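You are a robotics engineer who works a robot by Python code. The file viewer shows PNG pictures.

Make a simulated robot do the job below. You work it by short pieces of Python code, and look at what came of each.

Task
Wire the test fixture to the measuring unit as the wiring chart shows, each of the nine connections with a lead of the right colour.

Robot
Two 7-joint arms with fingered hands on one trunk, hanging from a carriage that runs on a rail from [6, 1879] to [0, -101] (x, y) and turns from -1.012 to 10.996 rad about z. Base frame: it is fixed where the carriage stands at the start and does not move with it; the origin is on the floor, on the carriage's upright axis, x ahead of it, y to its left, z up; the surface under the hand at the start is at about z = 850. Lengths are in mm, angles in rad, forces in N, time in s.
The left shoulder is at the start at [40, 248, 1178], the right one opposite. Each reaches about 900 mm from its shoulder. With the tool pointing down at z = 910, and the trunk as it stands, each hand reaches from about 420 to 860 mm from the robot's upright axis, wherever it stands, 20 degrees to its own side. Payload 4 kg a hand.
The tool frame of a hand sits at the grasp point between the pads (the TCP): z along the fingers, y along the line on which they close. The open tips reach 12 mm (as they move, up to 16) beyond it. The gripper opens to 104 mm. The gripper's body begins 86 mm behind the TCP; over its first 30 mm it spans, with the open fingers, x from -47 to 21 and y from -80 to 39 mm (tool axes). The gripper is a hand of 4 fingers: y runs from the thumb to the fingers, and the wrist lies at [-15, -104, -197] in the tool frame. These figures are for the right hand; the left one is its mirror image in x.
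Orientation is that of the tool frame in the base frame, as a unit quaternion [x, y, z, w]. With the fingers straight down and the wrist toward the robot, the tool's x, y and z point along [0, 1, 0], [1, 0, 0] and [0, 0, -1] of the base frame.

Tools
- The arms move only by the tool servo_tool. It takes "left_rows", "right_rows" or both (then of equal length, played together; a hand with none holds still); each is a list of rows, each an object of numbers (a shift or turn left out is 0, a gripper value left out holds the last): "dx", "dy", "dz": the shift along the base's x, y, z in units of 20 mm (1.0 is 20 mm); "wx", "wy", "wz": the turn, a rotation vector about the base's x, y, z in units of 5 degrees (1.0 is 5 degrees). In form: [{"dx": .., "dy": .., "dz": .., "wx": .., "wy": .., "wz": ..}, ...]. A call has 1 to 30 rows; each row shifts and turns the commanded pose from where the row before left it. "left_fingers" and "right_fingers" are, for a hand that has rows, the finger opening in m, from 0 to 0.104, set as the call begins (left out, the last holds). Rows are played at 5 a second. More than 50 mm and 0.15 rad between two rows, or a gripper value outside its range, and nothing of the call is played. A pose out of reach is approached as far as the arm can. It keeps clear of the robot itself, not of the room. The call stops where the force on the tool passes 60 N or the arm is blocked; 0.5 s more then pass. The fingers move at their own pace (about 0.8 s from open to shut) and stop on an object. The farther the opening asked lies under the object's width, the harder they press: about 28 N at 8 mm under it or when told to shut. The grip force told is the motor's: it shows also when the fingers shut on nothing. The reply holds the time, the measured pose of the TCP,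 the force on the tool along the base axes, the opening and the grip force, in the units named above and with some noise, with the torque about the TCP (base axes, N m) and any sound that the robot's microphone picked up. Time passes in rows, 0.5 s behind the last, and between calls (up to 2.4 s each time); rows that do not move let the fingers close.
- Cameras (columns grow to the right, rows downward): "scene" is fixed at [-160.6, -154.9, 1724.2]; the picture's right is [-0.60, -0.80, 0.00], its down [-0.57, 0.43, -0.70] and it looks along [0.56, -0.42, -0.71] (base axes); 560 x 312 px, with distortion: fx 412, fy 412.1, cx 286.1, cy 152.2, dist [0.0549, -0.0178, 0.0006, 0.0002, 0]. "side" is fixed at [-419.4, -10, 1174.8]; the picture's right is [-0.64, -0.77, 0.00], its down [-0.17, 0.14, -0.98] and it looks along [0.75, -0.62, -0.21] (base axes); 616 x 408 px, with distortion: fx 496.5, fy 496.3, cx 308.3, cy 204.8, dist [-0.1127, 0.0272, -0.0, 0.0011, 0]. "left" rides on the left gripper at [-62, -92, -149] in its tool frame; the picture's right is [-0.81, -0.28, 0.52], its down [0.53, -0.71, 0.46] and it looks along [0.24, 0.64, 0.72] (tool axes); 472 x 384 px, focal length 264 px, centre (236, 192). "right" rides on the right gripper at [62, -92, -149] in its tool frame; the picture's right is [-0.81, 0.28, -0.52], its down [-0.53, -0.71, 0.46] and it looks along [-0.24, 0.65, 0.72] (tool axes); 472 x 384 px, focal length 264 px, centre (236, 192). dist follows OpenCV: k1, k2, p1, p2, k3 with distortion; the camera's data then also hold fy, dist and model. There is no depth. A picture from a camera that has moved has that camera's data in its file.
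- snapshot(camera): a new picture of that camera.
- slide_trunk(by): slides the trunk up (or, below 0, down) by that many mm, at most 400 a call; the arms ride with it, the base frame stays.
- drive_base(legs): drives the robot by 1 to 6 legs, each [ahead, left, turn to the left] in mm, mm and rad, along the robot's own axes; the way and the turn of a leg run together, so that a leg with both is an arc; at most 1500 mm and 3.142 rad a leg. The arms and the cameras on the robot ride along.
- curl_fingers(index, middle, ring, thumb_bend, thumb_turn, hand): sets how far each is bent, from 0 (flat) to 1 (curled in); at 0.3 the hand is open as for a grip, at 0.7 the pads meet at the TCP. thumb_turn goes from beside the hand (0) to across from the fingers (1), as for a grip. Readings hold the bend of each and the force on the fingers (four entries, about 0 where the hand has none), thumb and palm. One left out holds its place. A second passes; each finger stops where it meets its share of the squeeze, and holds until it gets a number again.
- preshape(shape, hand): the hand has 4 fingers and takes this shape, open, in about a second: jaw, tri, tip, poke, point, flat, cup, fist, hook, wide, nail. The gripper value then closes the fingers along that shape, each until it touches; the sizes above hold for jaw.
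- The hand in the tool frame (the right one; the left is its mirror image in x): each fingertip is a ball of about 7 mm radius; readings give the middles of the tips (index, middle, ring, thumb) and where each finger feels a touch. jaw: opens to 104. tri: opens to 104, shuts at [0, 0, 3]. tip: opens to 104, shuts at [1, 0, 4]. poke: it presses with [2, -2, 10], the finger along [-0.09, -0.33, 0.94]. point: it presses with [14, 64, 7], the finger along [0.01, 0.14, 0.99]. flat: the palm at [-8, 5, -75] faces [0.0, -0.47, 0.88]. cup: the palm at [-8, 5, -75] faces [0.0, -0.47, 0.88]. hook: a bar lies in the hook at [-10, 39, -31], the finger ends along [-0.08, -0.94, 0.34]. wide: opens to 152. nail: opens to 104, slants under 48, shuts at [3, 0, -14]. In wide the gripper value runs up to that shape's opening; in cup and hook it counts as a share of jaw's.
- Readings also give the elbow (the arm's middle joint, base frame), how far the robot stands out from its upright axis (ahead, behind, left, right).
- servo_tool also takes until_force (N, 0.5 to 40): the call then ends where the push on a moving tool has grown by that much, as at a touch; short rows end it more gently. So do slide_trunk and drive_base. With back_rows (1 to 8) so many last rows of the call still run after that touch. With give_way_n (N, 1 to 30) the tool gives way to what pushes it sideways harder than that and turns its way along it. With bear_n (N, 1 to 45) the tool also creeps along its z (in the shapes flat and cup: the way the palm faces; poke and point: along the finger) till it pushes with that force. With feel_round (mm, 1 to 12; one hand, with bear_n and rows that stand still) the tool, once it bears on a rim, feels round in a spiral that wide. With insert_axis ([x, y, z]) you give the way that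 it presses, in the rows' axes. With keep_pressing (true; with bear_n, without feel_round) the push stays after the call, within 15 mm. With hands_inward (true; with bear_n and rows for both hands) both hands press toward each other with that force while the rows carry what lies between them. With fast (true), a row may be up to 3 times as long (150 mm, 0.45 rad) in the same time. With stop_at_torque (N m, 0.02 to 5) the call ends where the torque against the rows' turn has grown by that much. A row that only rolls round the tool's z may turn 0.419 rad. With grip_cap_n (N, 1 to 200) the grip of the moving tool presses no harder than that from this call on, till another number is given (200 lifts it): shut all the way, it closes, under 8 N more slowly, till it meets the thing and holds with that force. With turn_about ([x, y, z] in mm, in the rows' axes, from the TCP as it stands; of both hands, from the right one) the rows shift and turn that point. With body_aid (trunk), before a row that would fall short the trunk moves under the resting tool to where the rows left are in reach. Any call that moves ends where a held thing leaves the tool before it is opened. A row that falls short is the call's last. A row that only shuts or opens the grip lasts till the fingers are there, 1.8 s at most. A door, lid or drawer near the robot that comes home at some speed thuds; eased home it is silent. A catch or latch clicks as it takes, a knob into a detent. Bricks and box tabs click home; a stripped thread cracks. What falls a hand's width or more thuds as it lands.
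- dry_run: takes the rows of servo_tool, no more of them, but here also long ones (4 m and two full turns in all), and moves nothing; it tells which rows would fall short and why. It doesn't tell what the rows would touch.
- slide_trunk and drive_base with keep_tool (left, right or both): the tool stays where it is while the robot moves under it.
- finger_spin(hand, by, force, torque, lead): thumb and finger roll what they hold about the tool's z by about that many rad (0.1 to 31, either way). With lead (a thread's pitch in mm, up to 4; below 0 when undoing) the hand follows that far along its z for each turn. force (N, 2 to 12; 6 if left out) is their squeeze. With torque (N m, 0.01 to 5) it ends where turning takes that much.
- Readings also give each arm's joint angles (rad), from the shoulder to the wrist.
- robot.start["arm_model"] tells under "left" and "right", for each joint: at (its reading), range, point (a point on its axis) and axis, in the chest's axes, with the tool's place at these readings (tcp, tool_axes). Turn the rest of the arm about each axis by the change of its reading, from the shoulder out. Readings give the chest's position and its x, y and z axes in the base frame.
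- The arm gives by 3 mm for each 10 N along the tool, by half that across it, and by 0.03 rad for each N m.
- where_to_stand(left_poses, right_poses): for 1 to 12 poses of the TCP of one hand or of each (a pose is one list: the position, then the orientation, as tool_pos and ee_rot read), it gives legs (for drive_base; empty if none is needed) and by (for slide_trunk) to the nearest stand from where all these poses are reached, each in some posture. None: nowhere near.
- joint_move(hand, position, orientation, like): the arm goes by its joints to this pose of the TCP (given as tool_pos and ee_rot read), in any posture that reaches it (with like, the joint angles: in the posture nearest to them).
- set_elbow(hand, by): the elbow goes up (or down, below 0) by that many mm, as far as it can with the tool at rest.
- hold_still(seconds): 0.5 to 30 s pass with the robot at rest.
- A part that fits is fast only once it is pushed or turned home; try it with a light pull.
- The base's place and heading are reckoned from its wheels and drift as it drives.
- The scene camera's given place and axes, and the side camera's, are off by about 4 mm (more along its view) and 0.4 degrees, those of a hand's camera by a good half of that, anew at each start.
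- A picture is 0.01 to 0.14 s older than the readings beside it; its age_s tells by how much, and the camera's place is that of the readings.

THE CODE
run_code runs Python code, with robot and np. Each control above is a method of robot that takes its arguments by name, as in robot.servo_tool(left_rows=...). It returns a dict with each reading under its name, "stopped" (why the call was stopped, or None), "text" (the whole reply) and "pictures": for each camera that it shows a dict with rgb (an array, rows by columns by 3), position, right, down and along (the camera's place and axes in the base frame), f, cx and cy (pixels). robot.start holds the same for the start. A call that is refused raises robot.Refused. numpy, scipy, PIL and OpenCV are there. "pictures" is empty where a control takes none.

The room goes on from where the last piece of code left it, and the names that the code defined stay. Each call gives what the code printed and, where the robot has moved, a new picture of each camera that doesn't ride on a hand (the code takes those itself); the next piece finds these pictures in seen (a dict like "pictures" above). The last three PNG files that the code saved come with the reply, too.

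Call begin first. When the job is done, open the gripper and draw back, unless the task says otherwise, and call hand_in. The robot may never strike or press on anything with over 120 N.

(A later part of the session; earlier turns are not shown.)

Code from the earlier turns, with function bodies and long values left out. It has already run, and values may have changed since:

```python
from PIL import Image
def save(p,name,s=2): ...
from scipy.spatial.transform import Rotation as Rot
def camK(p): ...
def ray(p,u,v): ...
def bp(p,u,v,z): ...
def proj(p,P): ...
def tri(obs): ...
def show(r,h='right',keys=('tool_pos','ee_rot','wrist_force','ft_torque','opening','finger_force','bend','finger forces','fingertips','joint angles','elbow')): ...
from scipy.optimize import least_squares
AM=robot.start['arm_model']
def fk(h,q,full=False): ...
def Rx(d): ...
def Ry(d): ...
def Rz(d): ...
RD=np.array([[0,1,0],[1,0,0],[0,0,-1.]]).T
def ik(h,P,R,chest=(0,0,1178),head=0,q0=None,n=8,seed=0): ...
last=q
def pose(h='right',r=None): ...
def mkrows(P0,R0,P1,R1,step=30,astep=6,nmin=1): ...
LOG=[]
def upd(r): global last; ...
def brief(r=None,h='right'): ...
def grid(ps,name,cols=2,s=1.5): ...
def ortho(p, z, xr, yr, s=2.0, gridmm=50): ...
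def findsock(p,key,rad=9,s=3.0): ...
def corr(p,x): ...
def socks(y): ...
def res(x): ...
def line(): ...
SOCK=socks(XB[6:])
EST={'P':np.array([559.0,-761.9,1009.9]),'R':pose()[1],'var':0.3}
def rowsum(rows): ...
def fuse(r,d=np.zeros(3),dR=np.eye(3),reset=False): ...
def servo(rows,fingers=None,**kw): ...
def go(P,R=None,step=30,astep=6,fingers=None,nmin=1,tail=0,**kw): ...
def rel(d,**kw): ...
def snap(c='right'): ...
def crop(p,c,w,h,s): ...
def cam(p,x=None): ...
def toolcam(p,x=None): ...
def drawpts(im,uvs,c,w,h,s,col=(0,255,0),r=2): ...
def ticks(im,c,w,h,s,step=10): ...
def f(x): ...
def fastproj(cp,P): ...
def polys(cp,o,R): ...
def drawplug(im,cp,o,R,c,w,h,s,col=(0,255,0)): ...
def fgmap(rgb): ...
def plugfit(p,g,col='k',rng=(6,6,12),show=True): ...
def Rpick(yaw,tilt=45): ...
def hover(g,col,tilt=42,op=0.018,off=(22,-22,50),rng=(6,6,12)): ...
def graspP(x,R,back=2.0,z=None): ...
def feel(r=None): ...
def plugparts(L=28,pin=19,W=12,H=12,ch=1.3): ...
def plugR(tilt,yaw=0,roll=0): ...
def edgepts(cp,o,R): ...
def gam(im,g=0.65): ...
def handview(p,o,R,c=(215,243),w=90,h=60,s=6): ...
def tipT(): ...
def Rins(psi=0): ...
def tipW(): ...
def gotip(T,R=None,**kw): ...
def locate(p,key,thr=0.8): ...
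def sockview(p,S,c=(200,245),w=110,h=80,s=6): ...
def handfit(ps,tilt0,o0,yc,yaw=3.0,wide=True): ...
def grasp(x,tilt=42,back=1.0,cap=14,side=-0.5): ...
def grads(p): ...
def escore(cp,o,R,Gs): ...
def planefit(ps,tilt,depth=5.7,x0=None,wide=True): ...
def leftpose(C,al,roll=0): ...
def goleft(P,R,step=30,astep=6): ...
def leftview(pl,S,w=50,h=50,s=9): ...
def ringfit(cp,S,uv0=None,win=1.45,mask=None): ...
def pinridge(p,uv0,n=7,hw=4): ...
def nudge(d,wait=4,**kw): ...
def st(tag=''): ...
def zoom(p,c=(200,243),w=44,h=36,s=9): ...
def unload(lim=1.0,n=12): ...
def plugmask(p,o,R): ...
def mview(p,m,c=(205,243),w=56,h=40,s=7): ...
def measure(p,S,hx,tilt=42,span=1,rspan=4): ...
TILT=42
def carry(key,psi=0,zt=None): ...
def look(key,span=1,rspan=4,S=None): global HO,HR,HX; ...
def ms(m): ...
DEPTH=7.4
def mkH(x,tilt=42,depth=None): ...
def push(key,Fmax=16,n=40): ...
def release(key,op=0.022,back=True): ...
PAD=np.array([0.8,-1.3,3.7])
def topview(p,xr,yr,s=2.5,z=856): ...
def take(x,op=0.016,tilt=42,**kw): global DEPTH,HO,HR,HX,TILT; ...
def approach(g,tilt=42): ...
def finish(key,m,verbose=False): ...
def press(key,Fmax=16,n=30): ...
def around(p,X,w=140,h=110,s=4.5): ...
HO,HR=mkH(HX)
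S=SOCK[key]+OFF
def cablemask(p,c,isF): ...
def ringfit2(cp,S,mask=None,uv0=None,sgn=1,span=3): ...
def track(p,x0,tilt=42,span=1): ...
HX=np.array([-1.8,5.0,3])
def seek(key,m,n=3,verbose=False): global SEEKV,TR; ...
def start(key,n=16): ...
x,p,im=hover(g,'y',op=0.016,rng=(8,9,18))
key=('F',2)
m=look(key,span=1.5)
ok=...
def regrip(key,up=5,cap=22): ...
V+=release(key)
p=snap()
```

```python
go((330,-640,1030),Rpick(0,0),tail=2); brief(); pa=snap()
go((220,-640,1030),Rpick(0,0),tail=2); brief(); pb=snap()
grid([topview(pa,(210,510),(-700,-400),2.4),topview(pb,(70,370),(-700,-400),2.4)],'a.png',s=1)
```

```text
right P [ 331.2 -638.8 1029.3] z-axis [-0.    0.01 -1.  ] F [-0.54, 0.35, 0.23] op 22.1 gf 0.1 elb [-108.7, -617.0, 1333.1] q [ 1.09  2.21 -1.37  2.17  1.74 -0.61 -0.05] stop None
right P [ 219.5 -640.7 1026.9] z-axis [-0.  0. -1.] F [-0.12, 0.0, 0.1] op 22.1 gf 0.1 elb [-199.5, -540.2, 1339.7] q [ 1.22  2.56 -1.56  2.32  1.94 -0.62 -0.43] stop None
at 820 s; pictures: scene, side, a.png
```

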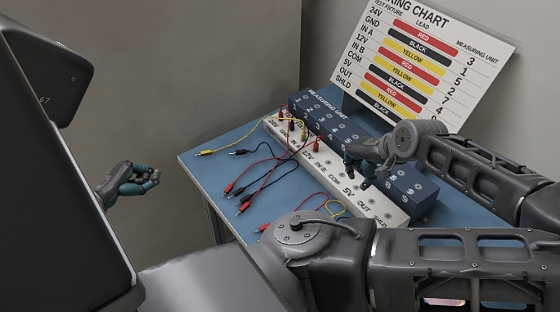

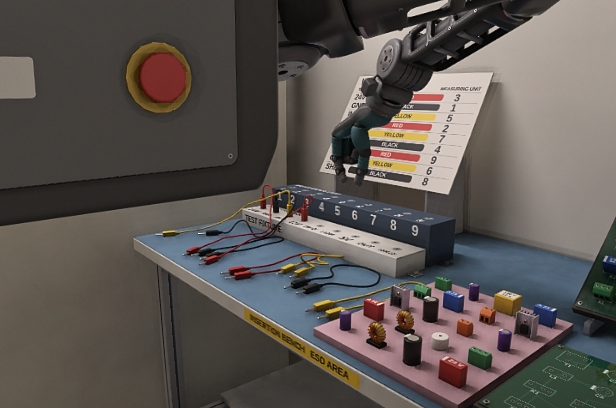

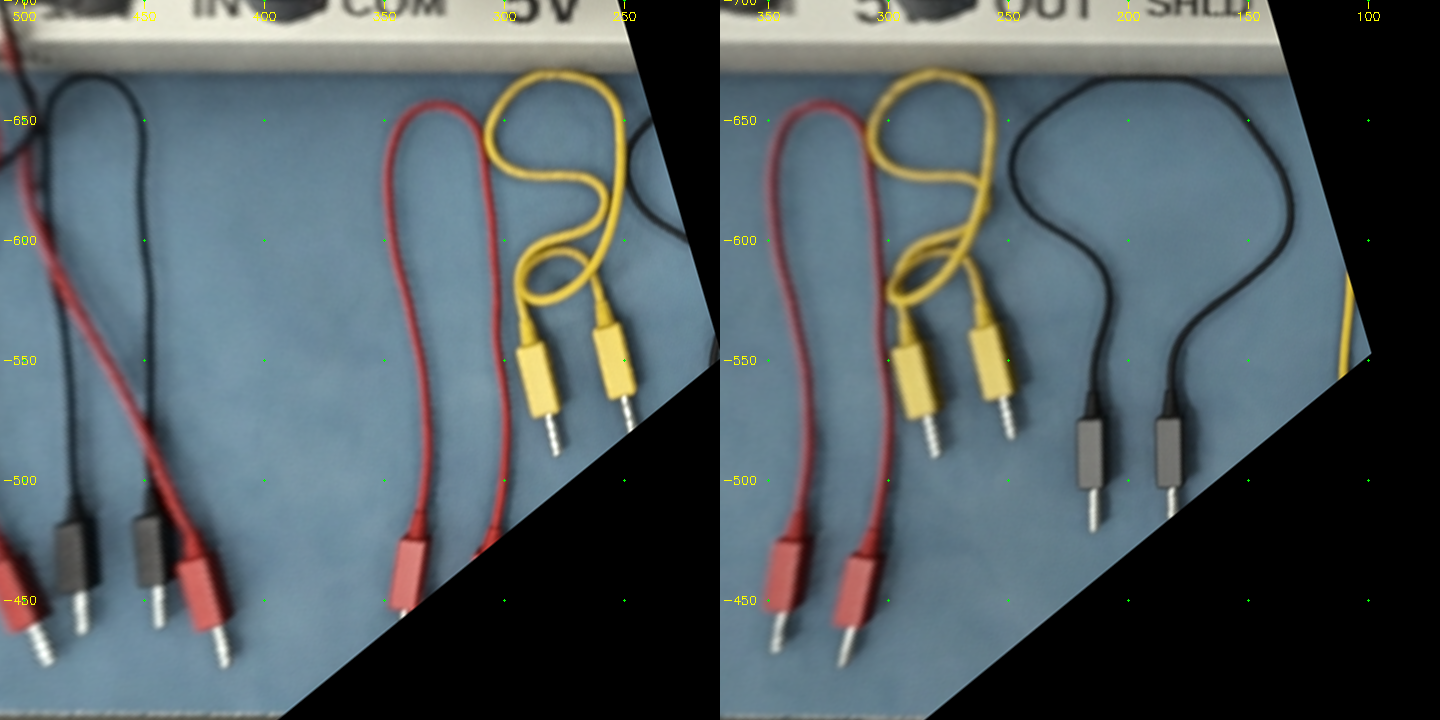

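```python
def ikel(P,R,chest,ez,q0):
    rg=np.array(AM['right']['range']); mid=rg.mean(1); half=(rg[:,1]-rg[:,0])/2; ch=np.array(chest,float)
    def f(q):
        p,r,pts=fk('right',q,True); return np.r_[(p+ch-P)/2,Rot.from_matrix(r@R.T).as_rotvec()*100,0.5*((q-mid)/half)**5,0.02*(pts[3][2]+ch[2]-ez)]
    s=least_squares(f,np.clip(q0,rg[:,0]+.01,rg[:,1]-.01),bounds=(rg[:,0],rg[:,1]),max_nfev=80); p,r,pts=fk('right',s.x,True)
    return round(float(np.linalg.norm(p+ch-P)),1),round(float(np.min(np.minimum(s.x-rg[:,0],rg[:,1]-s.x))),2),s.x.round(2),(pts[3]+ch).round()
q0=np.array([0.,1.1,0,2.0,1.5,-1.0,0])
for ch in [(0,-89,1248),(0,10,1248)]:
  print(ch)
  for nm,P,R in [('p258',(258,-553,861),Rpick(10,42)),('p115',(115,-475,861),Rpick(0,42)),('mid',(200,-565,965),Rpick(0,-5)),('F4',(391,-710,910),Rpick(0,-48)),('F8',(167,-710,910),Rpick(0,-48)),('F8h',(167,-655,975),Rpick(0,-48)),('M8',(167,-805,955),Rpick(0,-48))]:
    print('  ',nm,*ikel(np.array(P,float),R,ch,1150,q0))
```

```text
(0, -89, 1248)
   p258 0.0 0.15 [ 2.    2.24 -2.42  1.79  2.24 -1.01 -0.72] [-119. -604. 1150.]
   p115 0.2 0.0 [ 1.48  2.57 -2.4   2.15 -0.69  0.75  2.08] [-222. -532. 1248.]
   mid 10.3 0.0 [-1.15  0.31  1.16  2.51  1.28 -1.11 -0.34] [-230. -462. 1114.]
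   F4 0.0 0.23 [-0.92  1.11  0.52  2.09  0.05 -1.    0.42] [ -48. -635. 1148.]
   F8 0.0 0.0 [-1.15  0.13  0.88  2.39  0.3  -0.58 -0.43] [-243. -403. 1101.]
   F8h 32.7 0.0 [-1.15  0.01  1.02  2.51  0.69 -0.61 -0.75] [-250. -367. 1101.]
   M8 0.0 0.0 [-1.15  0.33  1.12  2.19  0.7  -0.61 -0.63] [-227. -468. 1114.]
(0, 10, 1248)
   p258 0.0 0.14 [-1.01  1.01  0.7   1.42  2.34 -1.23 -0.86] [ -79. -524. 1145.]
   p115 0.1 0.0 [ 1.69  2.57 -2.28  1.85  2.37 -1.05 -0.95] [-215. -435. 1197.]
   mid 0.0 0.0 [-1.15  0.43  1.25  2.28  1.39 -1.09 -0.47] [-215. -399. 1124.]
   F4 0.0 0.23 [-0.92  1.09  0.63  1.84  0.2  -0.75  0.23] [ -51. -535. 1148.]
   F8 0.0 0.0 [-1.15  0.35  1.    2.11  0.57 -0.5  -0.54] [-223. -375. 1113.]
   F8h 0.0 0.0 [-1.15  0.22  1.12  2.38  0.63 -0.7  -0.59] [-239. -335. 1109.]
   M8 0.0 0.0 [-1.15  0.54  1.17  1.85  0.99 -0.52 -0.84] [-196. -430. 1130.]
at 820 s; pictures: none, as the robot has not moved
```

```python
def ikh(P,R,ch,head,ez,q0):
    C=Rz(np.degrees(head)); ch=np.array(ch,float)
    o=ikel(C.T@(np.array(P,float)-ch)+[0,0,ch[2]],C.T@R,(0,0,ch[2]),ez,q0); return o[0],o[1],o[2],(C@(o[3]-[0,0,ch[2]])+ch).round()
POSES=[('p258',(258,-553,861),Rpick(10,42)),('p450',(450,-475,861),Rpick(0,42)),('p115',(115,-475,861),Rpick(0,42)),('mid',(200,-565,965),Rpick(0,-5)),('F4',(391,-710,910),Rpick(0,-48)),('F8',(167,-710,910),Rpick(0,-48)),('F8h',(167,-655,975),Rpick(0,-48)),('M4',(391,-805,955),Rpick(0,-48)),('M8',(167,-805,955),Rpick(0,-48))]
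for ch,hd in [((0,-30,1248),-0.6),((0,-60,1248),-0.85)]:
  print(ch,hd)
  for nm,P,R in POSES: print('  ',nm,*ikh(P,R,ch,hd,1160,np.array([0.3,1.1,-0.3,1.8,1.5,-1.0,0])))
```

```text
(0, -30, 1248) -0.6
   p258 0.0 0.32 [ 1.11  0.99 -1.58  1.2   2.54 -1.07 -0.82] [-101. -570. 1157.]
   p450 0.0 0.18 [ 1.26  0.55 -1.78  0.94  2.68 -0.78 -0.63] [  40. -533. 1153.]
   p115 0.0 0.61 [-0.37  1.33 -0.18  1.86  2.26 -0.84 -0.65] [-286. -515. 1159.]
   mid 0.0 0.36 [ 0.03  1.31 -0.17  2.15  1.19 -0.96 -0.  ] [-256. -533. 1160.]
   F4 0.0 1.01 [ 1.19  0.84 -1.56  1.48  0.28 -0.81  0.36] [ -49. -566. 1160.]
   F8 0.0 0.48 [-0.15  1.33 -0.29  2.04  0.13 -0.71  0.25] [-270. -526. 1160.]
   F8h 0.0 0.23 [ 1.72  1.58 -2.14  2.29  0.19 -0.87  0.44] [-270. -540. 1235.]
   M4 0.0 1.19 [ 1.17  0.83 -1.34  1.23  0.52 -0.66 -0.04] [ -45. -565. 1160.]
   M8 0.0 0.71 [ 0.02  1.32 -0.24  1.8   0.53 -0.6  -0.17] [-257. -534. 1160.]
(0, -60, 1248) -0.85
   p258 0.0 0.24 [ 1.26  0.59 -1.79  1.    2.62 -1.1  -0.84] [ -97. -560. 1155.]
   p450 0.0 0.09 [ 1.25  0.03 -1.87  0.48  2.77 -0.96 -0.7 ] [  57. -470. 1138.]
   p115 0.0 0.56 [ 0.94  1.17 -1.51  1.78  2.3  -0.78 -0.6 ] [-293. -538. 1159.]
   mid 0.0 0.48 [ 1.    1.06 -1.16  2.03  1.17 -0.96  0.06] [-257. -552. 1160.]
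   F4 0.0 0.84 [ 1.29  0.44 -1.68  1.26  0.34 -0.76  0.33] [ -49. -547. 1160.]
   F8 0.0 0.58 [ 1.01  1.12 -1.46  1.93  0.15 -0.77  0.3 ] [-272. -547. 1160.]
   F8h 0.0 0.34 [ 0.92  1.15 -1.25  2.18  0.26 -0.98  0.2 ] [-287. -541. 1160.]
   M4 0.0 0.8 [ 1.27  0.4  -1.45  0.97  0.57 -0.61 -0.12] [ -38. -543. 1160.]
   M8 0.0 0.82 [ 1.    1.09 -1.24  1.7   0.5  -0.63 -0.1 ] [-264. -550. 1160.]
at 820 s; pictures: none, as the robot has not moved
```

```python
PL,RL=leftpose((340,25,1080),(0.8,-0.55,-0.12)); P0,R0=pose('left')
print(robot.dry_run(left_rows=mkrows(P0,R0,PL,RL))['text'][:200]); goleft(PL,RL)
go((400,-560,1060),Rpick(10,0)); go((520,-430,1070),Rpick(34,0),tail=1); brief()
upd(robot.set_elbow(hand='right',by=-100)); brief()
r=upd(robot.drive_base(legs=[[0,55,0],[0,0,-0.6]])); print(r['stopped'],r['robot x, y, heading'],r['chest position'])
upd(robot.hold_still(seconds=1)); fuse(last,reset=True); brief(); brief(h='left')
```

```text
every row is in reach
left fingertips at the last pose, as now bent (base frame): [[463.0, -31.0, 1054.0], [470.0, -22.0, 1045.0], [477.0, -9.0, 1037.0], [482.0, -75.0, 1056.0]]
left P [ 485.3  -73.8 1021.4] z-axis [ 0.25 -0.8  -0.54] F [0.8, 0.0, -0.1] op 0.0 gf 0.1 elb [142.6, 386.0, 1040.5] q [ 0.37  0.85 -0.83  2.13  0.24 -0.18  1.18] stop None
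right P [ 521.3 -428.1 1071.3] z-axis [ 0.   -0.01 -1.  ] F [0.7, 0.4, 0.7] op 21.8 gf 0.1 elb [127.6, -653.4, 1213.8] q [ 0.99  1.35 -0.88  1.94  1.54 -1.09 -0.07] stop None
right P [ 521.4 -428.  1071.6] z-axis [ 0. -0. -1.] F [0.4, 0.2, 0.1] op 21.8 gf 0.0 elb [147.1, -615.8, 1115.4] q [ 0.5   1.04 -0.19  1.94  1.31 -1.41 -0.12] stop None
None [-2.1, -35.4, -0.59] [1.0, -35.9, 1248.2]
right P [ 245.7 -606.2 1070.8] z-axis [-0. -0. -1.] F [-0.11, -0.17, -0.1] op 21.8 gf 0.1 elb [-169.5, -555.7, 1113.8] q [ 0.5   1.04 -0.19  1.94  1.31 -1.41 -0.12] stop None
left P [ 411.4 -292.6 1020.8] z-axis [-0.24 -0.81 -0.54] F [0.0, 0.17, -0.02] op 0.0 gf 0.0 elb [385.4, 280.8, 1042.4] q [ 0.37  0.84 -0.83  2.13  0.24 -0.18  1.19] stop None
at 831 s; pictures: scene, side
```

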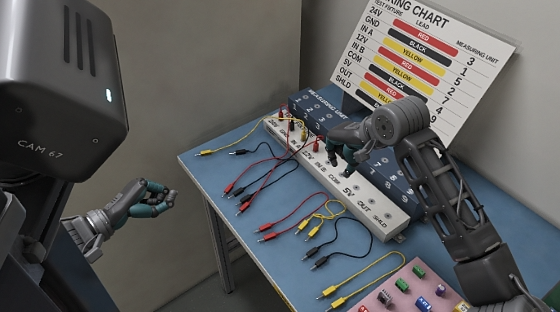

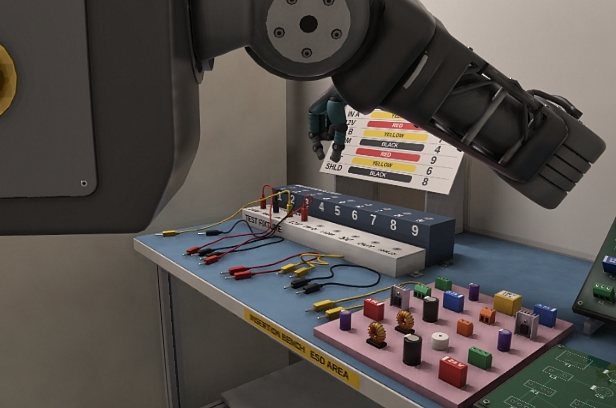

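```python
upd(robot.set_elbow(hand='right',by=90)); brief(); print(last['chest axes'])
NV=[]
for P,R in [((330,-735,1030),RD),((260,-735,1030),RD),((300,-700,990),Rpick(0,-48)),((300,-780,1010),Rpick(0,-48))]:
    go(P,R,tail=4); brief(); NV.append(snap())
def mapfit(ps,keys):
    ob=[]
    for p in ps:
        cp=cam(p)
        for k in keys:
            if np.linalg.norm(SOCK[k]-cp['position'])>380: continue
            o=findsock(cp,k)
            if o and o[1]>0.85: ob.append((cp,k,o[0],o[2]-SOCK[k],p['id']))
    def S_(x,k): c=np.array([300,-760,0.]); return c+Rz(x[3])@(SOCK[k]-c)+x[:3]
    s=least_squares(lambda x:np.concatenate([fastproj(cp,S_(x,k)[None])[0]-uv for cp,k,uv,_,_ in ob]),np.zeros(4),loss='soft_l1',f_scale=0.7)
    print(len(ob),s.x,s.fun.std()); print([(i,k[0]+str(k[1]),d[:2].round(1).tolist()) for _,k,_,d,i in ob]); return {k:S_(s.x,k) for k in SOCK}
SOCK0=dict(SOCK); NEW=mapfit(NV,[('F',i) for i in range(4,9)]+[('M',i) for i in range(9)])
grid(NV,'a.png',s=1.0,cols=4)
```

```text
right P [ 244.5 -606.2 1070.8] z-axis [-0. -0. -1.] F [0.4, 0.0, -0.4] op 21.8 gf 0.1 elb [-204.4, -570.5, 1199.8] q [ 0.82  1.32 -0.68  1.94  1.5  -1.13 -0.07] stop None
[[0.831, -0.5562, -0.0001], [0.5562, 0.831, 0.0001], [0.0, -0.0001, 1.0]]
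right P [ 331.  -734.9 1030.8] z-axis [-0.  0. -1.] F [0.36, -0.45, -0.07] op 21.8 gf 0.1 elb [-72.9, -578.8, 1159.0] q [ 1.06  0.91 -0.78  1.23  1.43 -1.22 -0.46] stop None
right P [ 260.4 -734.7 1028.2] z-axis [-0. -0. -1.] F [-0.25, 0.12, 0.04] op 21.8 gf 0.1 elb [-144.3, -576.4, 1167.7] q [ 0.9   1.12 -0.71  1.43  1.54 -1.18 -0.46] stop None
right P [ 298.2 -700.1  990.1] z-axis [-0.   -0.74 -0.67] F [-0.24, -0.22, -0.17] op 21.8 gf 0.1 elb [-158.2, -568.6, 1142.4] q [ 0.75  1.13 -0.93  1.92  0.35 -1.    0.08] stop None
right P [ 300.1 -779.  1011.7] z-axis [ 0.   -0.74 -0.67] F [-0.07, -0.01, 0.24] op 21.8 gf 0.0 elb [-149.7, -568.9, 1153.6] q [ 0.84  1.12 -0.9   1.71  0.53 -0.86 -0.13] stop None
25 [ 0.44 -0.96 -1.72 -0.2 ] 0.6213643589445117
[(385, 'F4', [0.7, -1.0]), (385, 'F5', [0.3, -0.9]), (385, 'F6', [0.0, -0.8]), (385, 'M5', [0.3, -1.8]), (385, 'M6', [-0.1, -1.5]), (386, 'F4', [0.4, -0.7]), (386, 'F5', [0.3, -0.6]), (386, 'F6', [0.3, -0.6]), (386, 'F7', [0.1, -0.5]), (386, 'M7', [0.1, -0.8]), (387, 'F4', [-0.5, 1.2]), (387, 'F5', [-0.4, 1.2]), (387, 'F6', [-0.2, 1.1]), (387, 'F7', [0.6, 1.3]), (387, 'M3', [-1.0, 1.9]), (387, 'M4', [-0.8, 2.1]), (387, 'M6', [0.2, 1.9]), (388, 'F4', [-2.3, 0.1]), (388, 'F5', [-1.7, 0.3]), (388, 'M2', [-4.6, 1.4]), (388, 'M3', [-3.7, 1.4]), (388, 'M4', [-3.0, 1.6]), (388, 'M5', [-2.1, 1.7]), (388, 'M6', [-1.0, 1.7]), (388, 'M7', [-1.0, 1.7])]
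at 840 s; pictures: scene, side, a.png
```

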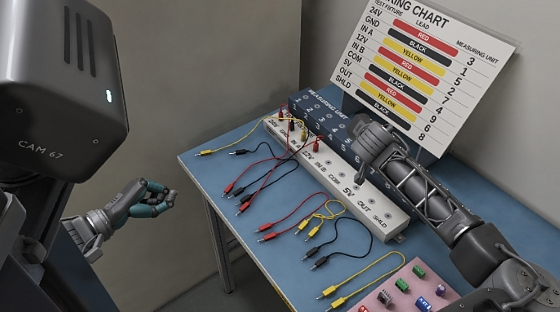

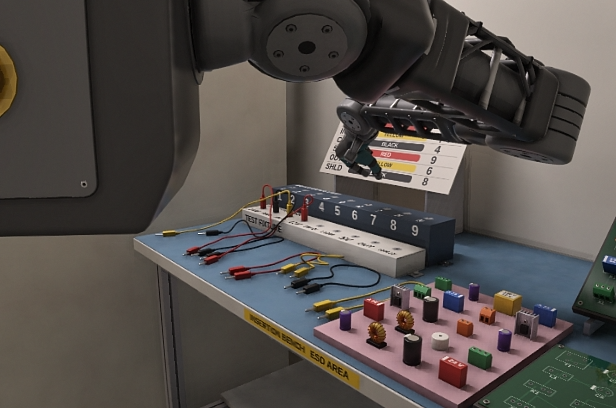

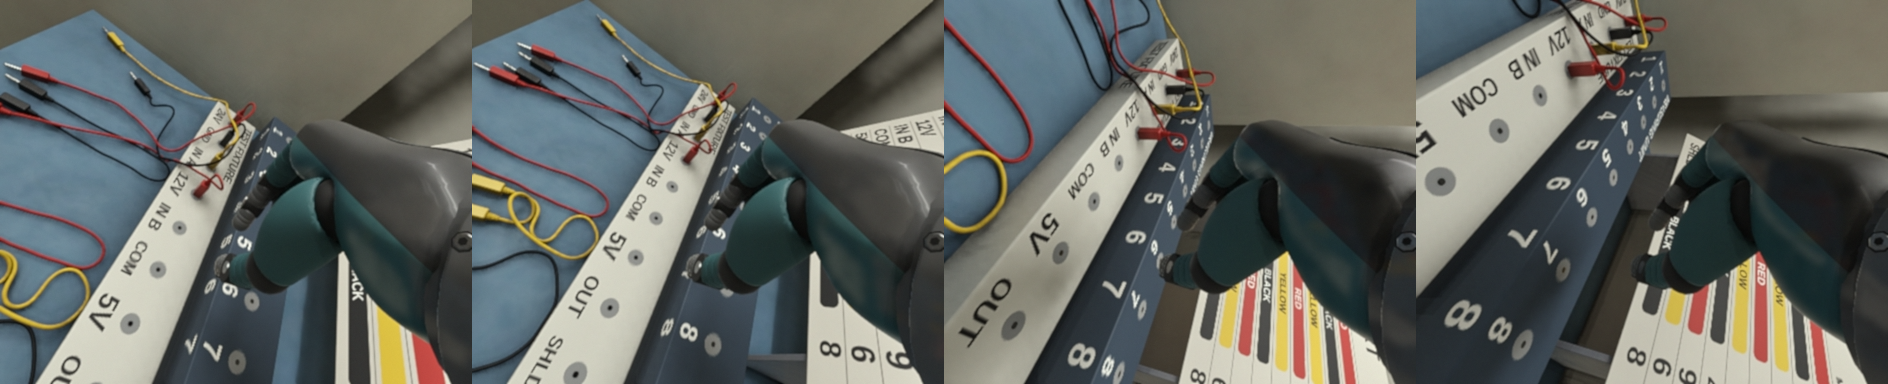

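```python
OFF=np.array([0.3,-1.2,-1.3]); CAL=2.1
go((290,-680,1020),Rpick(0,-20)); approach((257,-551,10)); brief()
x,p,im=hover((256,-550,10),'y',op=0.016)
V=[im]+take(x,side=-0.3)
grid(V,'a.png',s=0.9,cols=3); brief()
```

```text
right P [ 268.4 -593.1  975.8] z-axis [-0.09  0.52 -0.85] F [1.2, 0.1, -0.6] op 16.1 gf 0.0 elb [-131.1, -568.8, 1132.4] q [ 0.78  1.02 -0.74  1.4   1.96 -1.32 -0.46] stop None
right P [ 280.1 -569.1  903.5] z-axis [-0.12  0.66 -0.75] F [0.02, -0.45, -0.12] op 16.1 gf 0.2 elb [-99.5, -550.8, 1094.8] q [ 0.72  0.87 -0.76  1.2   2.   -1.33 -0.54] stop None
plug [ 255.76 -552.63   13.36] 1050
STOPPED stopped in row 11 (right hand): the force on the tool changed by as much as was asked; the commanded pose now lies on the row's line, as far along as the tool got
touch [ 257.1 -556.1  862.1] [0.8, -0.1, 2.1]
  ff [0.0, 0.1, 0.1, 0.0, 0.7, 0.1] tips [0.7, 13.6, 2.3] [1.0, -16.1, 1.7] touch [None, None, None, [-4.5, -18.0, 10.8]] tq [-0.02, 0.0, -0.01] bend [0.64, 0.93, 0.95, 0.63, 1.0] {}
grip 0.1 11.2 [-0.41, -0.51, 2.06]
  ff [12.4, 0.0, 0.0, 0.1, 15.5, 0.1] tips [5.2, 8.6, 6.8] [1.1, -11.4, 4.7] touch [[3.8, 4.8, 4.9], None, None, [0.3, -7.4, 6.7]] tq [-0.02, 0.02, 0.01] bend [0.65, 1.0, 1.0, 0.7, 1.0] {}
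  ff [8.0, 0.1, 0.0, 0.0, 8.0, 0.1] tips [0.8, 9.8, 5.3] [-2.8, -12.4, 4.0] touch [[-0.1, 5.0, 4.9], None, None, [-0.9, -7.1, 3.5]] tq [0.02, 0.0, -0.04] bend [0.65, 1.0, 1.0, 0.7, 1.0] {}
  planefit [-2.71  2.39  4.72] score 0.703 tip [23.15 -5.51 28.51]
DEPTH 5.7
right P [ 257.1 -556.2  888. ] z-axis [-0.15  0.65 -0.74] F [0.09, 0.04, 0.21] op 0.1 gf 4.9 elb [-110.9, -548.4, 1087.4] q [ 0.65  0.9  -0.76  1.24  2.03 -1.34 -0.61] stop None
at 856 s; pictures: scene, side, a.png
```

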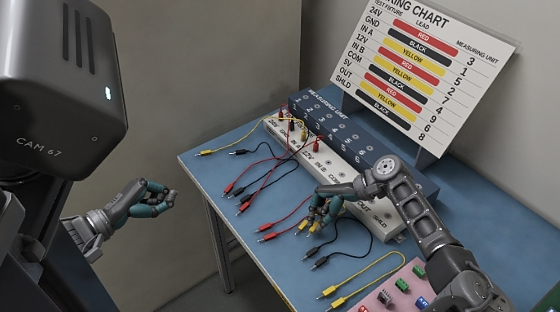

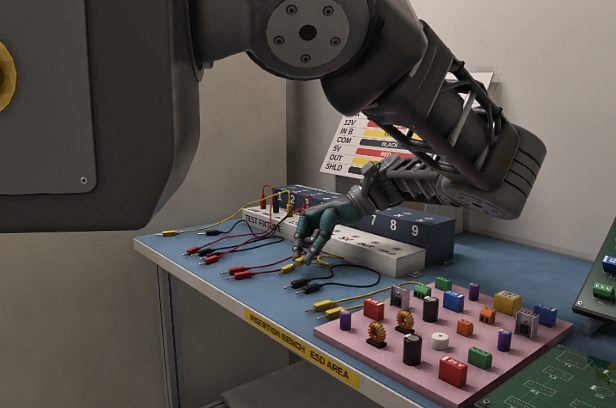

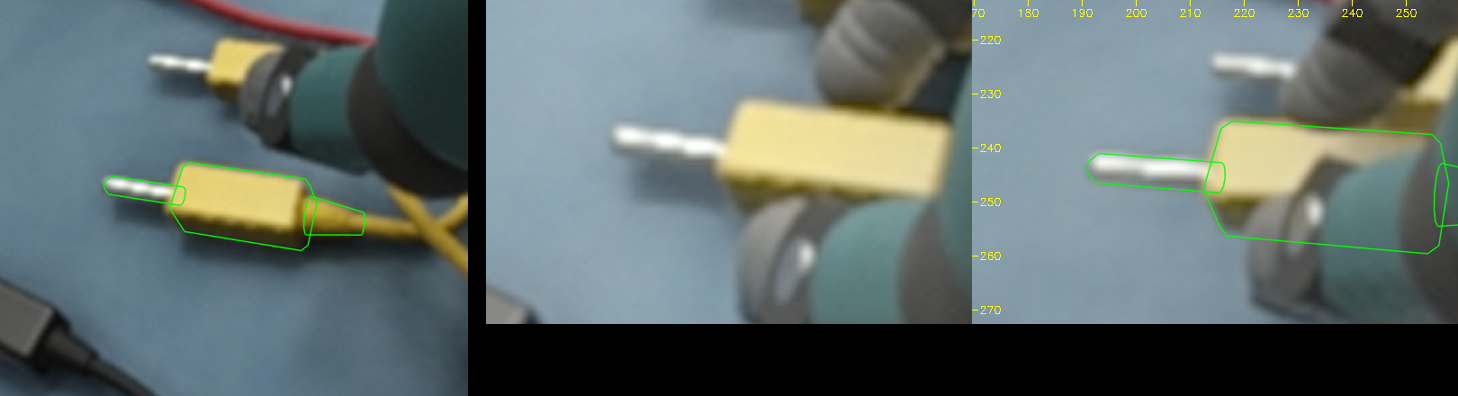

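```python
def grasp(x,tilt=42,back=1.0,cap=11,side=-0.5):
    R=Rpick(x[2],tilt); sd=Rz(x[2])@np.array([side,0,0])
    go(graspP(x,R,back,z=880)+sd,R,tail=1)
    go(graspP(x,R,back,z=867)+sd,R,tail=1)
    P0,R0=EST['P'].copy(),EST['R'].copy()
    r=servo(mkrows(P0,R0,graspP(x,R,back,z=856)+sd,R,0.7),until_force=2); print('touch',EST['P'],last['right_wrist_force'],last.get('right_touch'))
    global TOUCH; TOUCH=last.get('right_touch')
    servo([{}]*3)
    for i in range(3):
        if last['right_mean force'][2]<0.6: break
        nudge((0,0,0.5),wait=3)
    pa=snap()
    servo([{}]*8,fingers=0.0,grip_cap_n=cap); print('grip',last['right_opening'],last['right_finger_force'],last['right_mean force'])
    pb=snap(); return pa,pb
def take(x,op=0.016,tilt=42,**kw):
    global HO,HR,HX,TILT,DEPTH
    TILT=tilt; servo([{}],fingers=op)
    pa,pb=grasp(x,tilt=tilt,cap=11,**kw); tt=TOUCH
    DEPTH=5.8 if (tt and not tt[2] and not tt[1] and any(k and k[2]>9 for k in(tt[0],tt[3]))) else float(np.clip(pa['P'][2]-856.0,5.8,9))
    rel((0,0,25),step=5,tail=3); feel(); pc=snap()
    HO,HR,HX=planefit([pc],tilt,DEPTH); print('DEPTH',DEPTH)
    return [gam(crop(pa,(215,243),90,60,6)),handview(pc,HO,HR)]
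upd(robot.hold_still(seconds=1.5)); feel()
key=('F',4); m=carry(key); print(ms(m))
grid([mview(m['p'],m,c=(200,243),w=90,h=70,s=5),m['p'],snap('left')],'a.png',s=1.25,cols=3)
```

```text
ff [7.9, 0.0, 0.0, 0.1, 8.1, 0.1] tips [0.8, 9.8, 5.3] [-2.8, -12.4, 4.0] touch [[-0.6, 5.2, 5.7], None, None, [-0.7, -7.3, 4.7]] tq [0.0, 0.04, -0.01] bend [0.65, 1.0, 1.0, 0.7, 1.0] {}
right P [ 393.1 -709.4  936.6] z-axis [ 0.06 -0.74 -0.67] F [-0.02, -0.08, -0.23] op 0.1 gf 5.0 elb [-77.4, -554.2, 1101.8] q [ 0.83  0.84 -1.03  1.57  0.17 -0.86  0.15] stop None
  ff [7.9, 0.0, 0.0, 0.1, 8.0, 0.0] tips [0.8, 9.8, 5.3] [-2.8, -12.4, 4.0] touch [[0.5, 4.9, 5.3], None, None, [-1.4, -7.3, 3.5]] tq [0.01, -0.03, 0.02] bend [0.65, 1.0, 1.0, 0.7, 1.0] {}
perp 1.04 along -0.4 h 11.4 cal 25.4 q 0.58 e 0.18 F [-0.0, -0.1, -0.2] hx [-3.4, 3.8, 0.7]
at 873 s; pictures: scene, side, a.png
```

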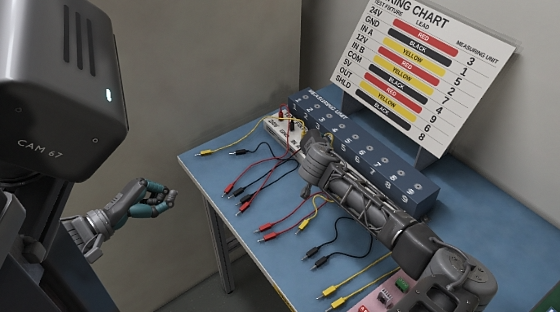

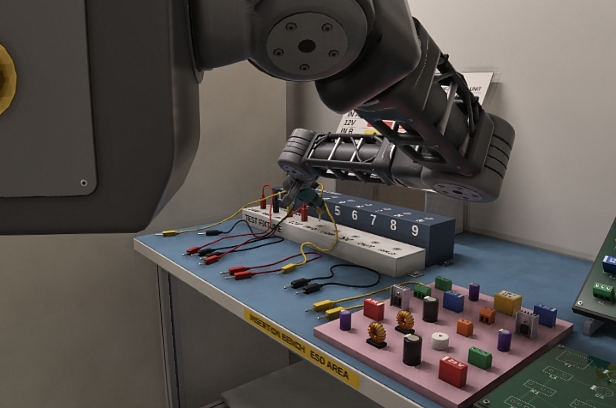

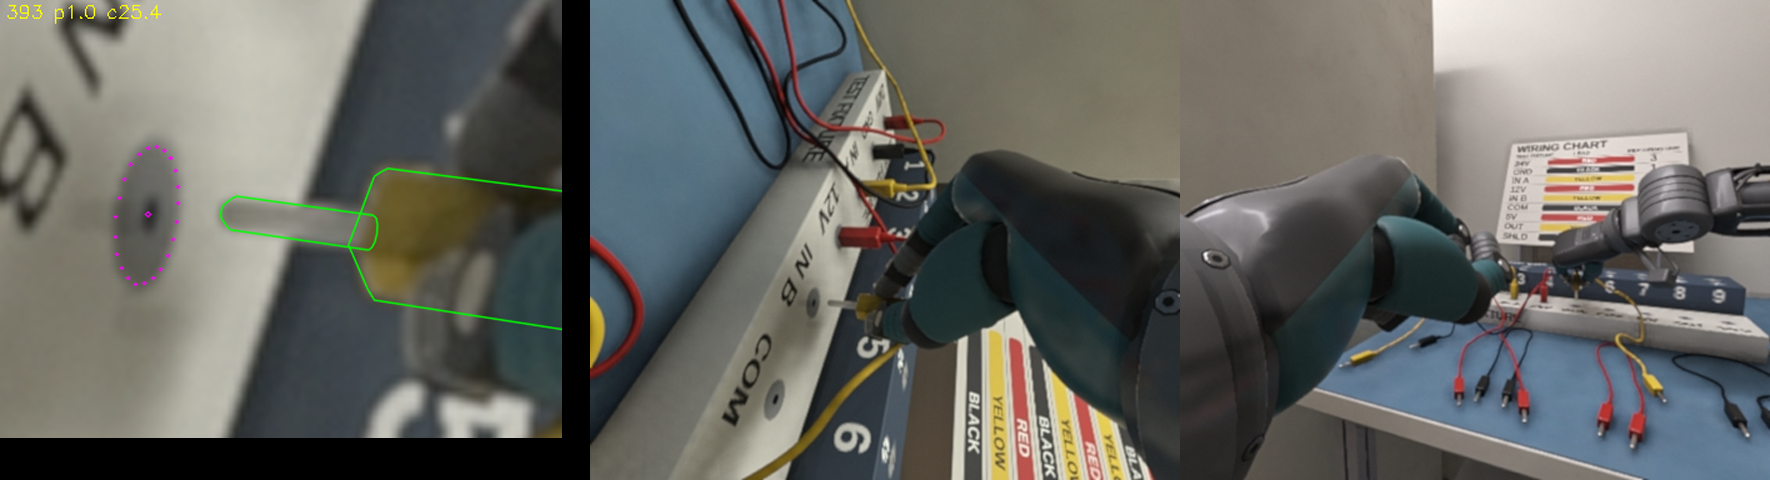

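```python
def finish(key,m,n=3):
    V=[]
    ok=seek(key,m,n=n); V+=SEEKV[-2:]
    if ok:
        ok=start(key)
        if ok:
            up=float(np.clip(SOCK[key][2]+27-last['right_tool_pos'][2],2,9))
            V+=[regrip(key,up=up),press(key)]
        else: V.append(zoom(snap(),c=(215,243),w=60,h=50,s=7))
    grid(V,'a.png',s=0.8,cols=4); print('ok',ok); return ok
ok=finish(key,m)
```

```text
IN after 1 pecks []
0.9/13/-0.2 -0.2/11/0.1 0.1/8/-0.1 0.3/5/-0.2 0.4/5/-0.1 0.3/4/0.0 0.7/4/0.2 0.5/5/-0.0 -0.6/3/0.9 -0.2/3/0.7 0.2/0/0.2 0.4/-0/-0.3 0.3/-2/0.6 0.7/-3/0.1 0.4/-4/0.4 0.3/-5/1.6
pinch skewed None
ok False
at 905 s; pictures: scene, side, a.png
```

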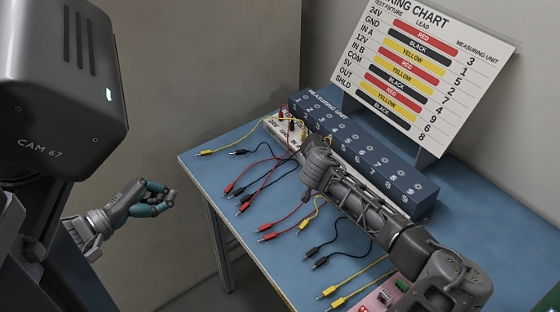

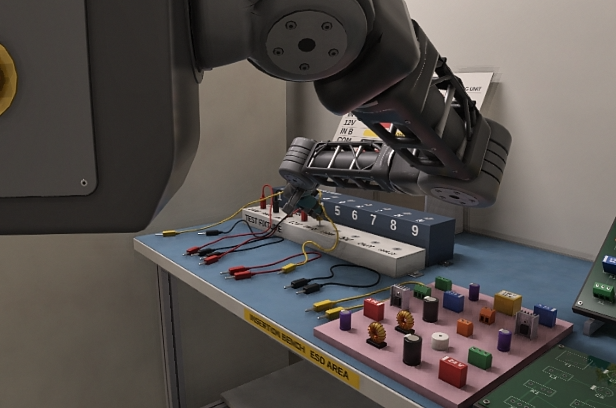

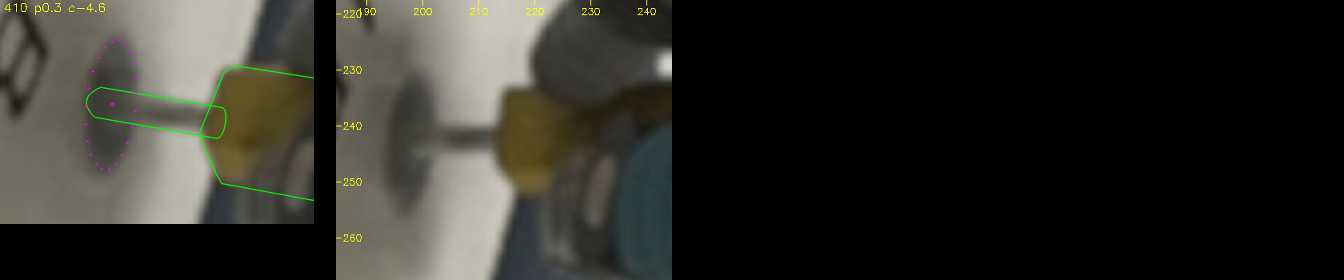

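```python
st(); feel(); print([ (round(q['right_tool_pos'][2],1),q.get('right_mean force'),q['right_fingertips'][0][0],q['right_fingertips'][3][0]) for q in LOG[-7:]])
unload(2.0); servo([{}]*6,fingers=0.018); st(); p=snap()
grid([zoom(p,c=(215,243),w=80,h=60,s=6),around(snap('left'),SOCK[key]+[0,0,20],60,45,8)],'a.png',s=1)
```

```text
F [2.44, 0.63, 2.64] gf 10.8 [7.1, 9.3, 6.3] [-2.5, -9.4, 3.9] [393.7, -711.7, 920.0]
  ff [13.9, 0.0, 0.0, 0.0, 11.7, 0.0] tips [7.1, 9.3, 6.3] [-2.5, -9.4, 3.9] touch [[5.5, 5.9, 5.4], None, None, [0.1, -4.1, 2.9]] tq [-0.04, -0.12, 0.01] bend [0.65, 1.0, 1.0, 0.7, 1.0] {}
[(924.0, [0.83, -0.2, -0.28], 0.8, -1.2), (922.6, [0.55, -0.28, 0.61], 0.8, -1.2), (922.7, [0.05, -0.06, 0.05], 0.8, -1.2), (922.2, [0.1, -0.09, 0.4], 0.8, -2.0), (922.0, [0.33, -0.13, 1.6], 0.8, -2.0), (921.5, [0.71, -0.16, 2.07], 1.6, -1.4), (920.0, [2.44, 0.63, 2.64], 7.1, -2.5)]
unloaded F [3.04, 0.05, 1.23] gf 10.7 [7.1, 9.3, 6.3] [-2.5, -9.4, 3.9] [393.6, -711.5, 920.2]
 F [0.43, 0.17, 0.04] gf 0.0 [0.3, 15.7, 4.0] [0.5, -16.5, 2.9] [390.9, -711.0, 920.4]
at 908 s; pictures: scene, side, a.png
```

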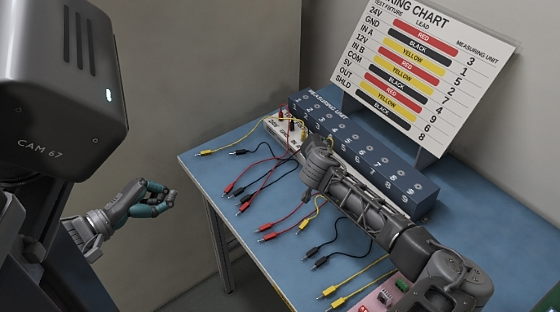

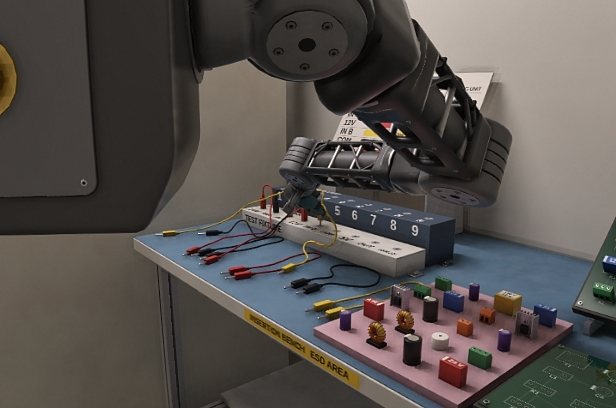

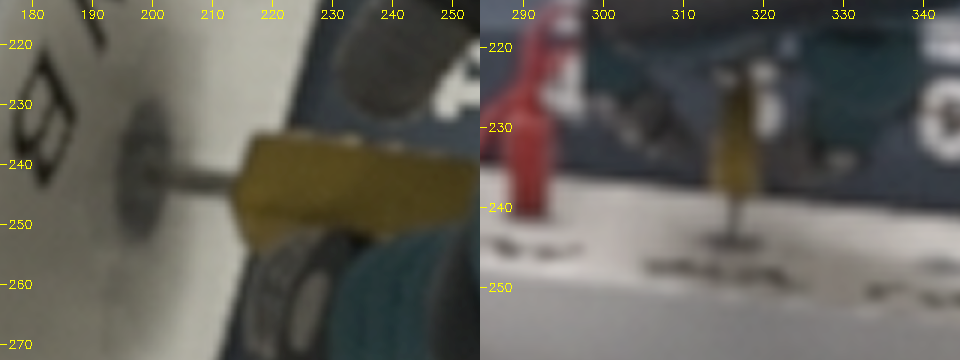

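```python
nudge((0,-4.2,3.5)); pa=snap(); servo([{}]*7,fingers=0.0,grip_cap_n=11); st('regrip')
ok=start(key)
if ok:
    servo([{}]*3,grip_cap_n=22); V=[zoom(pa,c=(215,243),w=60,h=50,s=7),press(key)]
grid(V,'a.png',s=0.8,cols=4)
```

```text
regrip F [0.3, 0.18, -0.05] gf 11.1 [0.7, 8.7, 3.5] [0.4, -11.7, 3.2] [392.7, -715.1, 923.4]
start 0:1.4 -0:2.8 -0:3.8 1:5.2 2:5.0 2:6.1 2:7.0
at 919 s; pictures: scene, side, a.png
```

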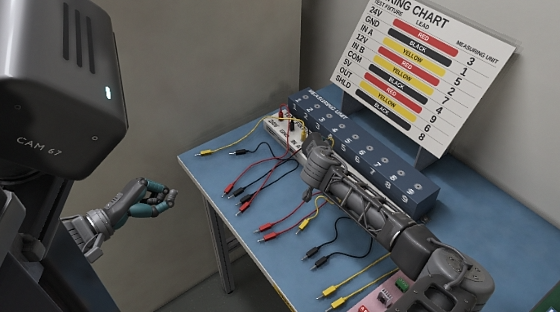

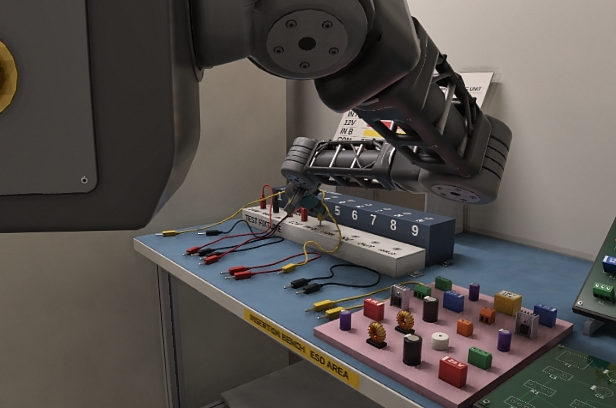

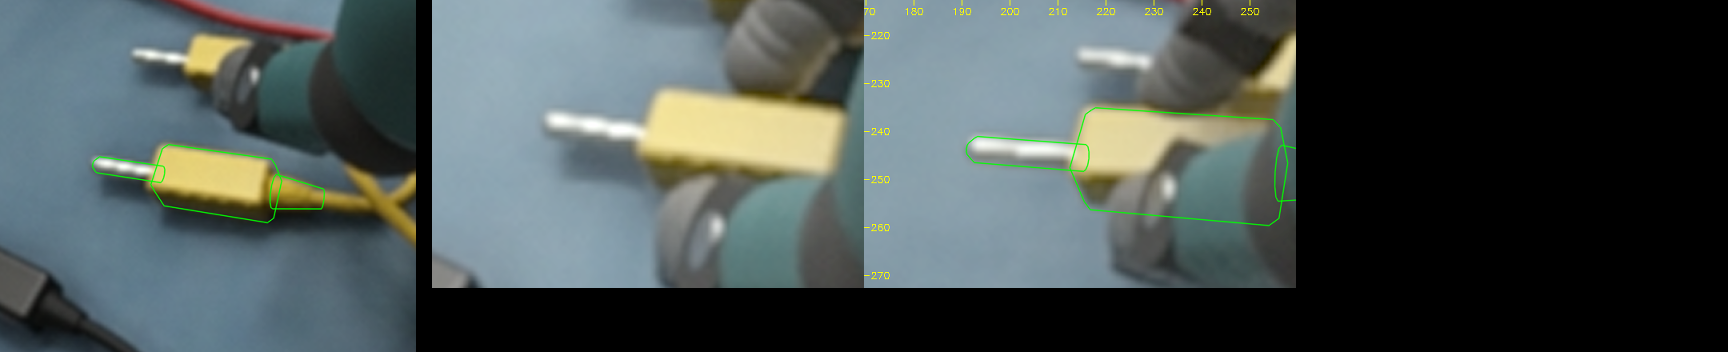

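```python
st(); V=[zoom(pa,c=(215,243),w=60,h=50,s=7),zoom(snap(),c=(215,243),w=60,h=50,s=7)]
servo([{}]*3,grip_cap_n=20); st(); V.append(press(key))
grid(V,'a.png',s=0.8,cols=4)
```

```text
F [0.91, 0.68, 7.05] gf 11.0 [0.7, 8.7, 3.5] [-1.3, -11.9, 2.9] [393.5, -715.2, 921.7]
 F [0.93, 0.8, 7.27] gf 20.3 [0.7, 8.7, 3.5] [-2.1, -10.9, 3.1] [393.7, -715.0, 921.7]
pinch skewed None
press 3:5.5 4:6.4 5:7.9 5:8.4 6:7.9 6:8.5 7:9.8 8:10.5 8:11.6 10:12.3 10:12.8 11:12.7 12:13.8
end F [-1.51, 2.12, 13.8] gf 19.8 [0.7, 8.7, 3.5] [-6.0, -10.7, 2.1] [395.3, -710.8, 909.8]
at 932 s; pictures: scene, side, a.png
```

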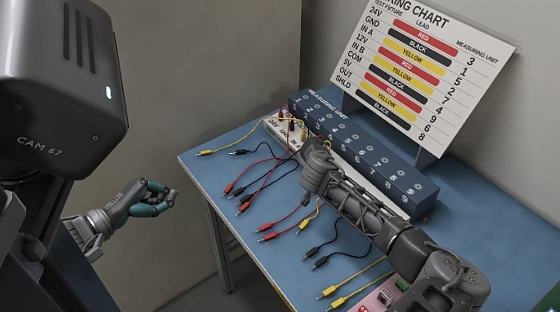

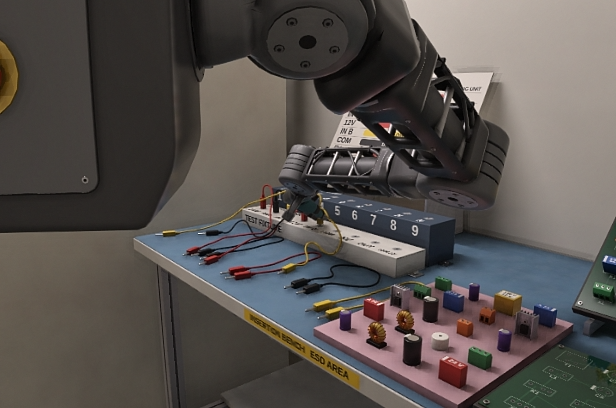

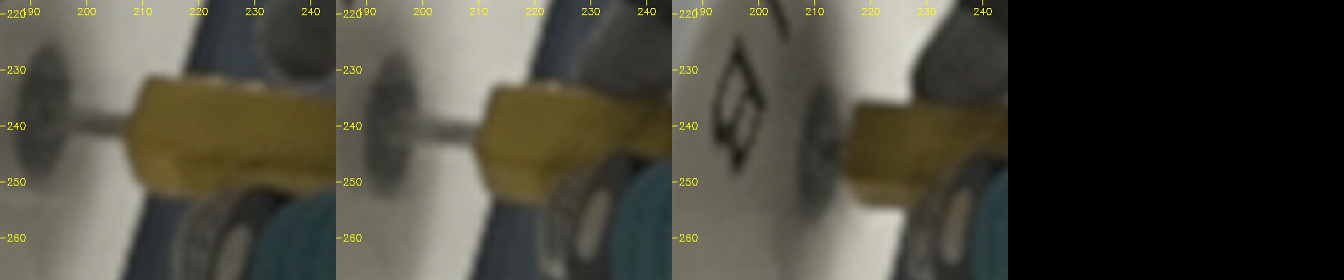

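```python
def regrip2(key,psi=0,h=26,cap=22):
    "stand the pads on the socket's axis, using the ring as seen"
    if last['right_finger_force']>1: unload(2.0)
    servo([{}]*5,fingers=0.019); S=SOCK[key]+OFF; R=Rpick(psi,TILT-90)
    go(S+[0,0,h-2.5]-R@PAD,R,step=3,astep=3,tail=3); p=snap(); cp=cam(p)
    m=np.ones(p['rgb'].shape[:2],bool); c=fastproj(cp,S[None])[0]; m[:,int(c[0])+3:]=False
    uv,e=ringfit2(cp,S,m,sgn=1 if key[0]=='F' else -1,span=3); Sr=bp(cp,*uv,S[2]); a=Sr-cp['position']; a[2]=0; a/=np.linalg.norm(a); n=np.array([-a[1],a[0],0])
    d=float((Sr-S)@n); print('ring perp',round(d,1),round(e,2)); im=zoom(p,c=(215,243),w=60,h=50,s=7)
    if 0.5<abs(d)<3.5 and e>0.06: nudge(d*n)
    servo([{}]*7,fingers=0.0,grip_cap_n=cap); st('regrip')
    for i in range(4):
        F=np.array(last['right_mean force'])
        if np.abs(F[:2]).max()<1.0: break
        nudge(np.r_[np.clip(F[:2]*0.4,-1,1),0],wait=3)
    return im
V=[regrip2(key,psi=12,h=27),press(key)]
grid(V,'a.png',s=0.8,cols=4)
```

```text
unloaded F [2.62, -0.4, 0.81] gf 20.2 [1.4, 9.3, 5.3] [-3.5, -10.7, 2.0] [391.3, -710.8, 910.5]
ring perp -1.1 0.16
regrip F [1.12, 0.2, 0.31] gf 22.2 [0.6, 10.0, 5.1] [1.3, -9.7, 3.3] [390.5, -711.5, 914.7]
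press 0:4.0 0:4.0 -0:5.3 0:7.2 2:8.8 2:10.3 1:11.7 5:8.7 7:10.0 7:10.3 7:11.6 6:13.1 6:14.4 8:16.0
end F [-2.8, 1.57, 16.01] gf 21.9 [0.6, 10.0, 5.1] [-3.5, -10.1, 1.5] [392.4, -710.3, 906.8]
at 956 s; pictures: scene, side, a.png
```

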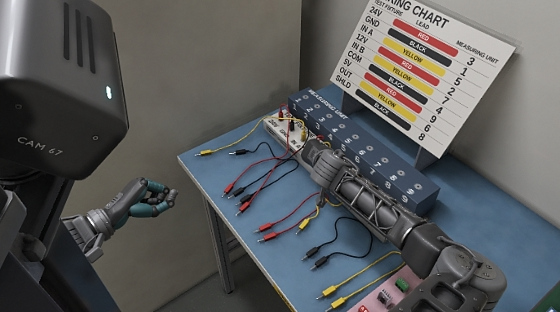

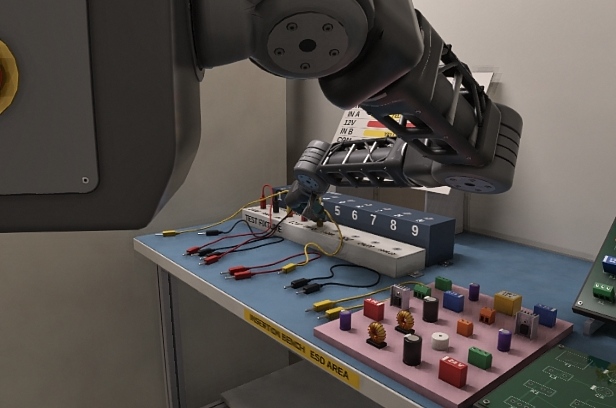

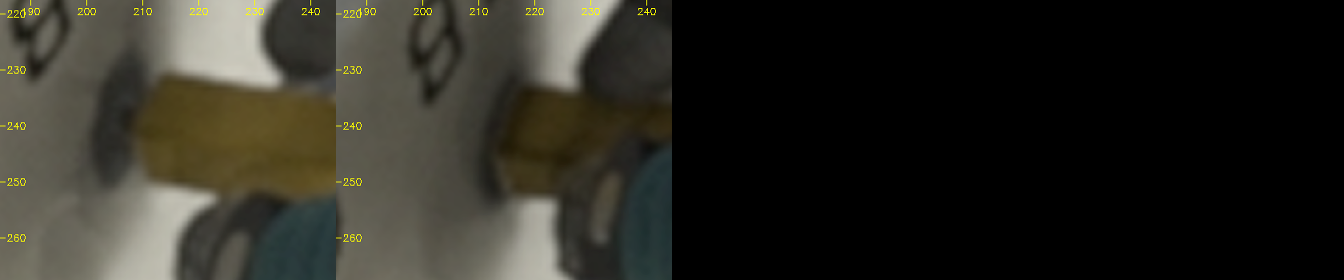

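```python
V=release(key)
go((400,-720,1040),Rpick(0,-5),tail=2); pa=snap(); go((470,-590,1030),Rpick(0,0),tail=2); pb=snap(); brief()
grid([pa,pb,snap('left')],'a.png',s=1.35,cols=3); Image.fromarray(topview(pb,(370,560),(-660,-400),2.6)).save('b.png')
```

```text
unloaded F [2.23, -1.53, 1.11] gf 21.5 [0.6, 10.0, 5.1] [-0.8, -10.3, 2.4] [391.5, -710.8, 908.9]
back F None gf 0.1 [0.4, 19.3, 4.2] [0.7, -19.5, 3.1] [380.1, -657.9, 987.6]
right P [ 468.6 -588.5 1029. ] z-axis [ 0. -0. -1.] F [-0.07, 0.19, -0.05] op 24.5 gf 0.2 elb [19.5, -550.2, 1160.3] q [ 1.18  0.62 -0.99  1.28  1.21 -1.15 -0.07] stop None
at 973 s; pictures: scene, side, a.png, b.png
```

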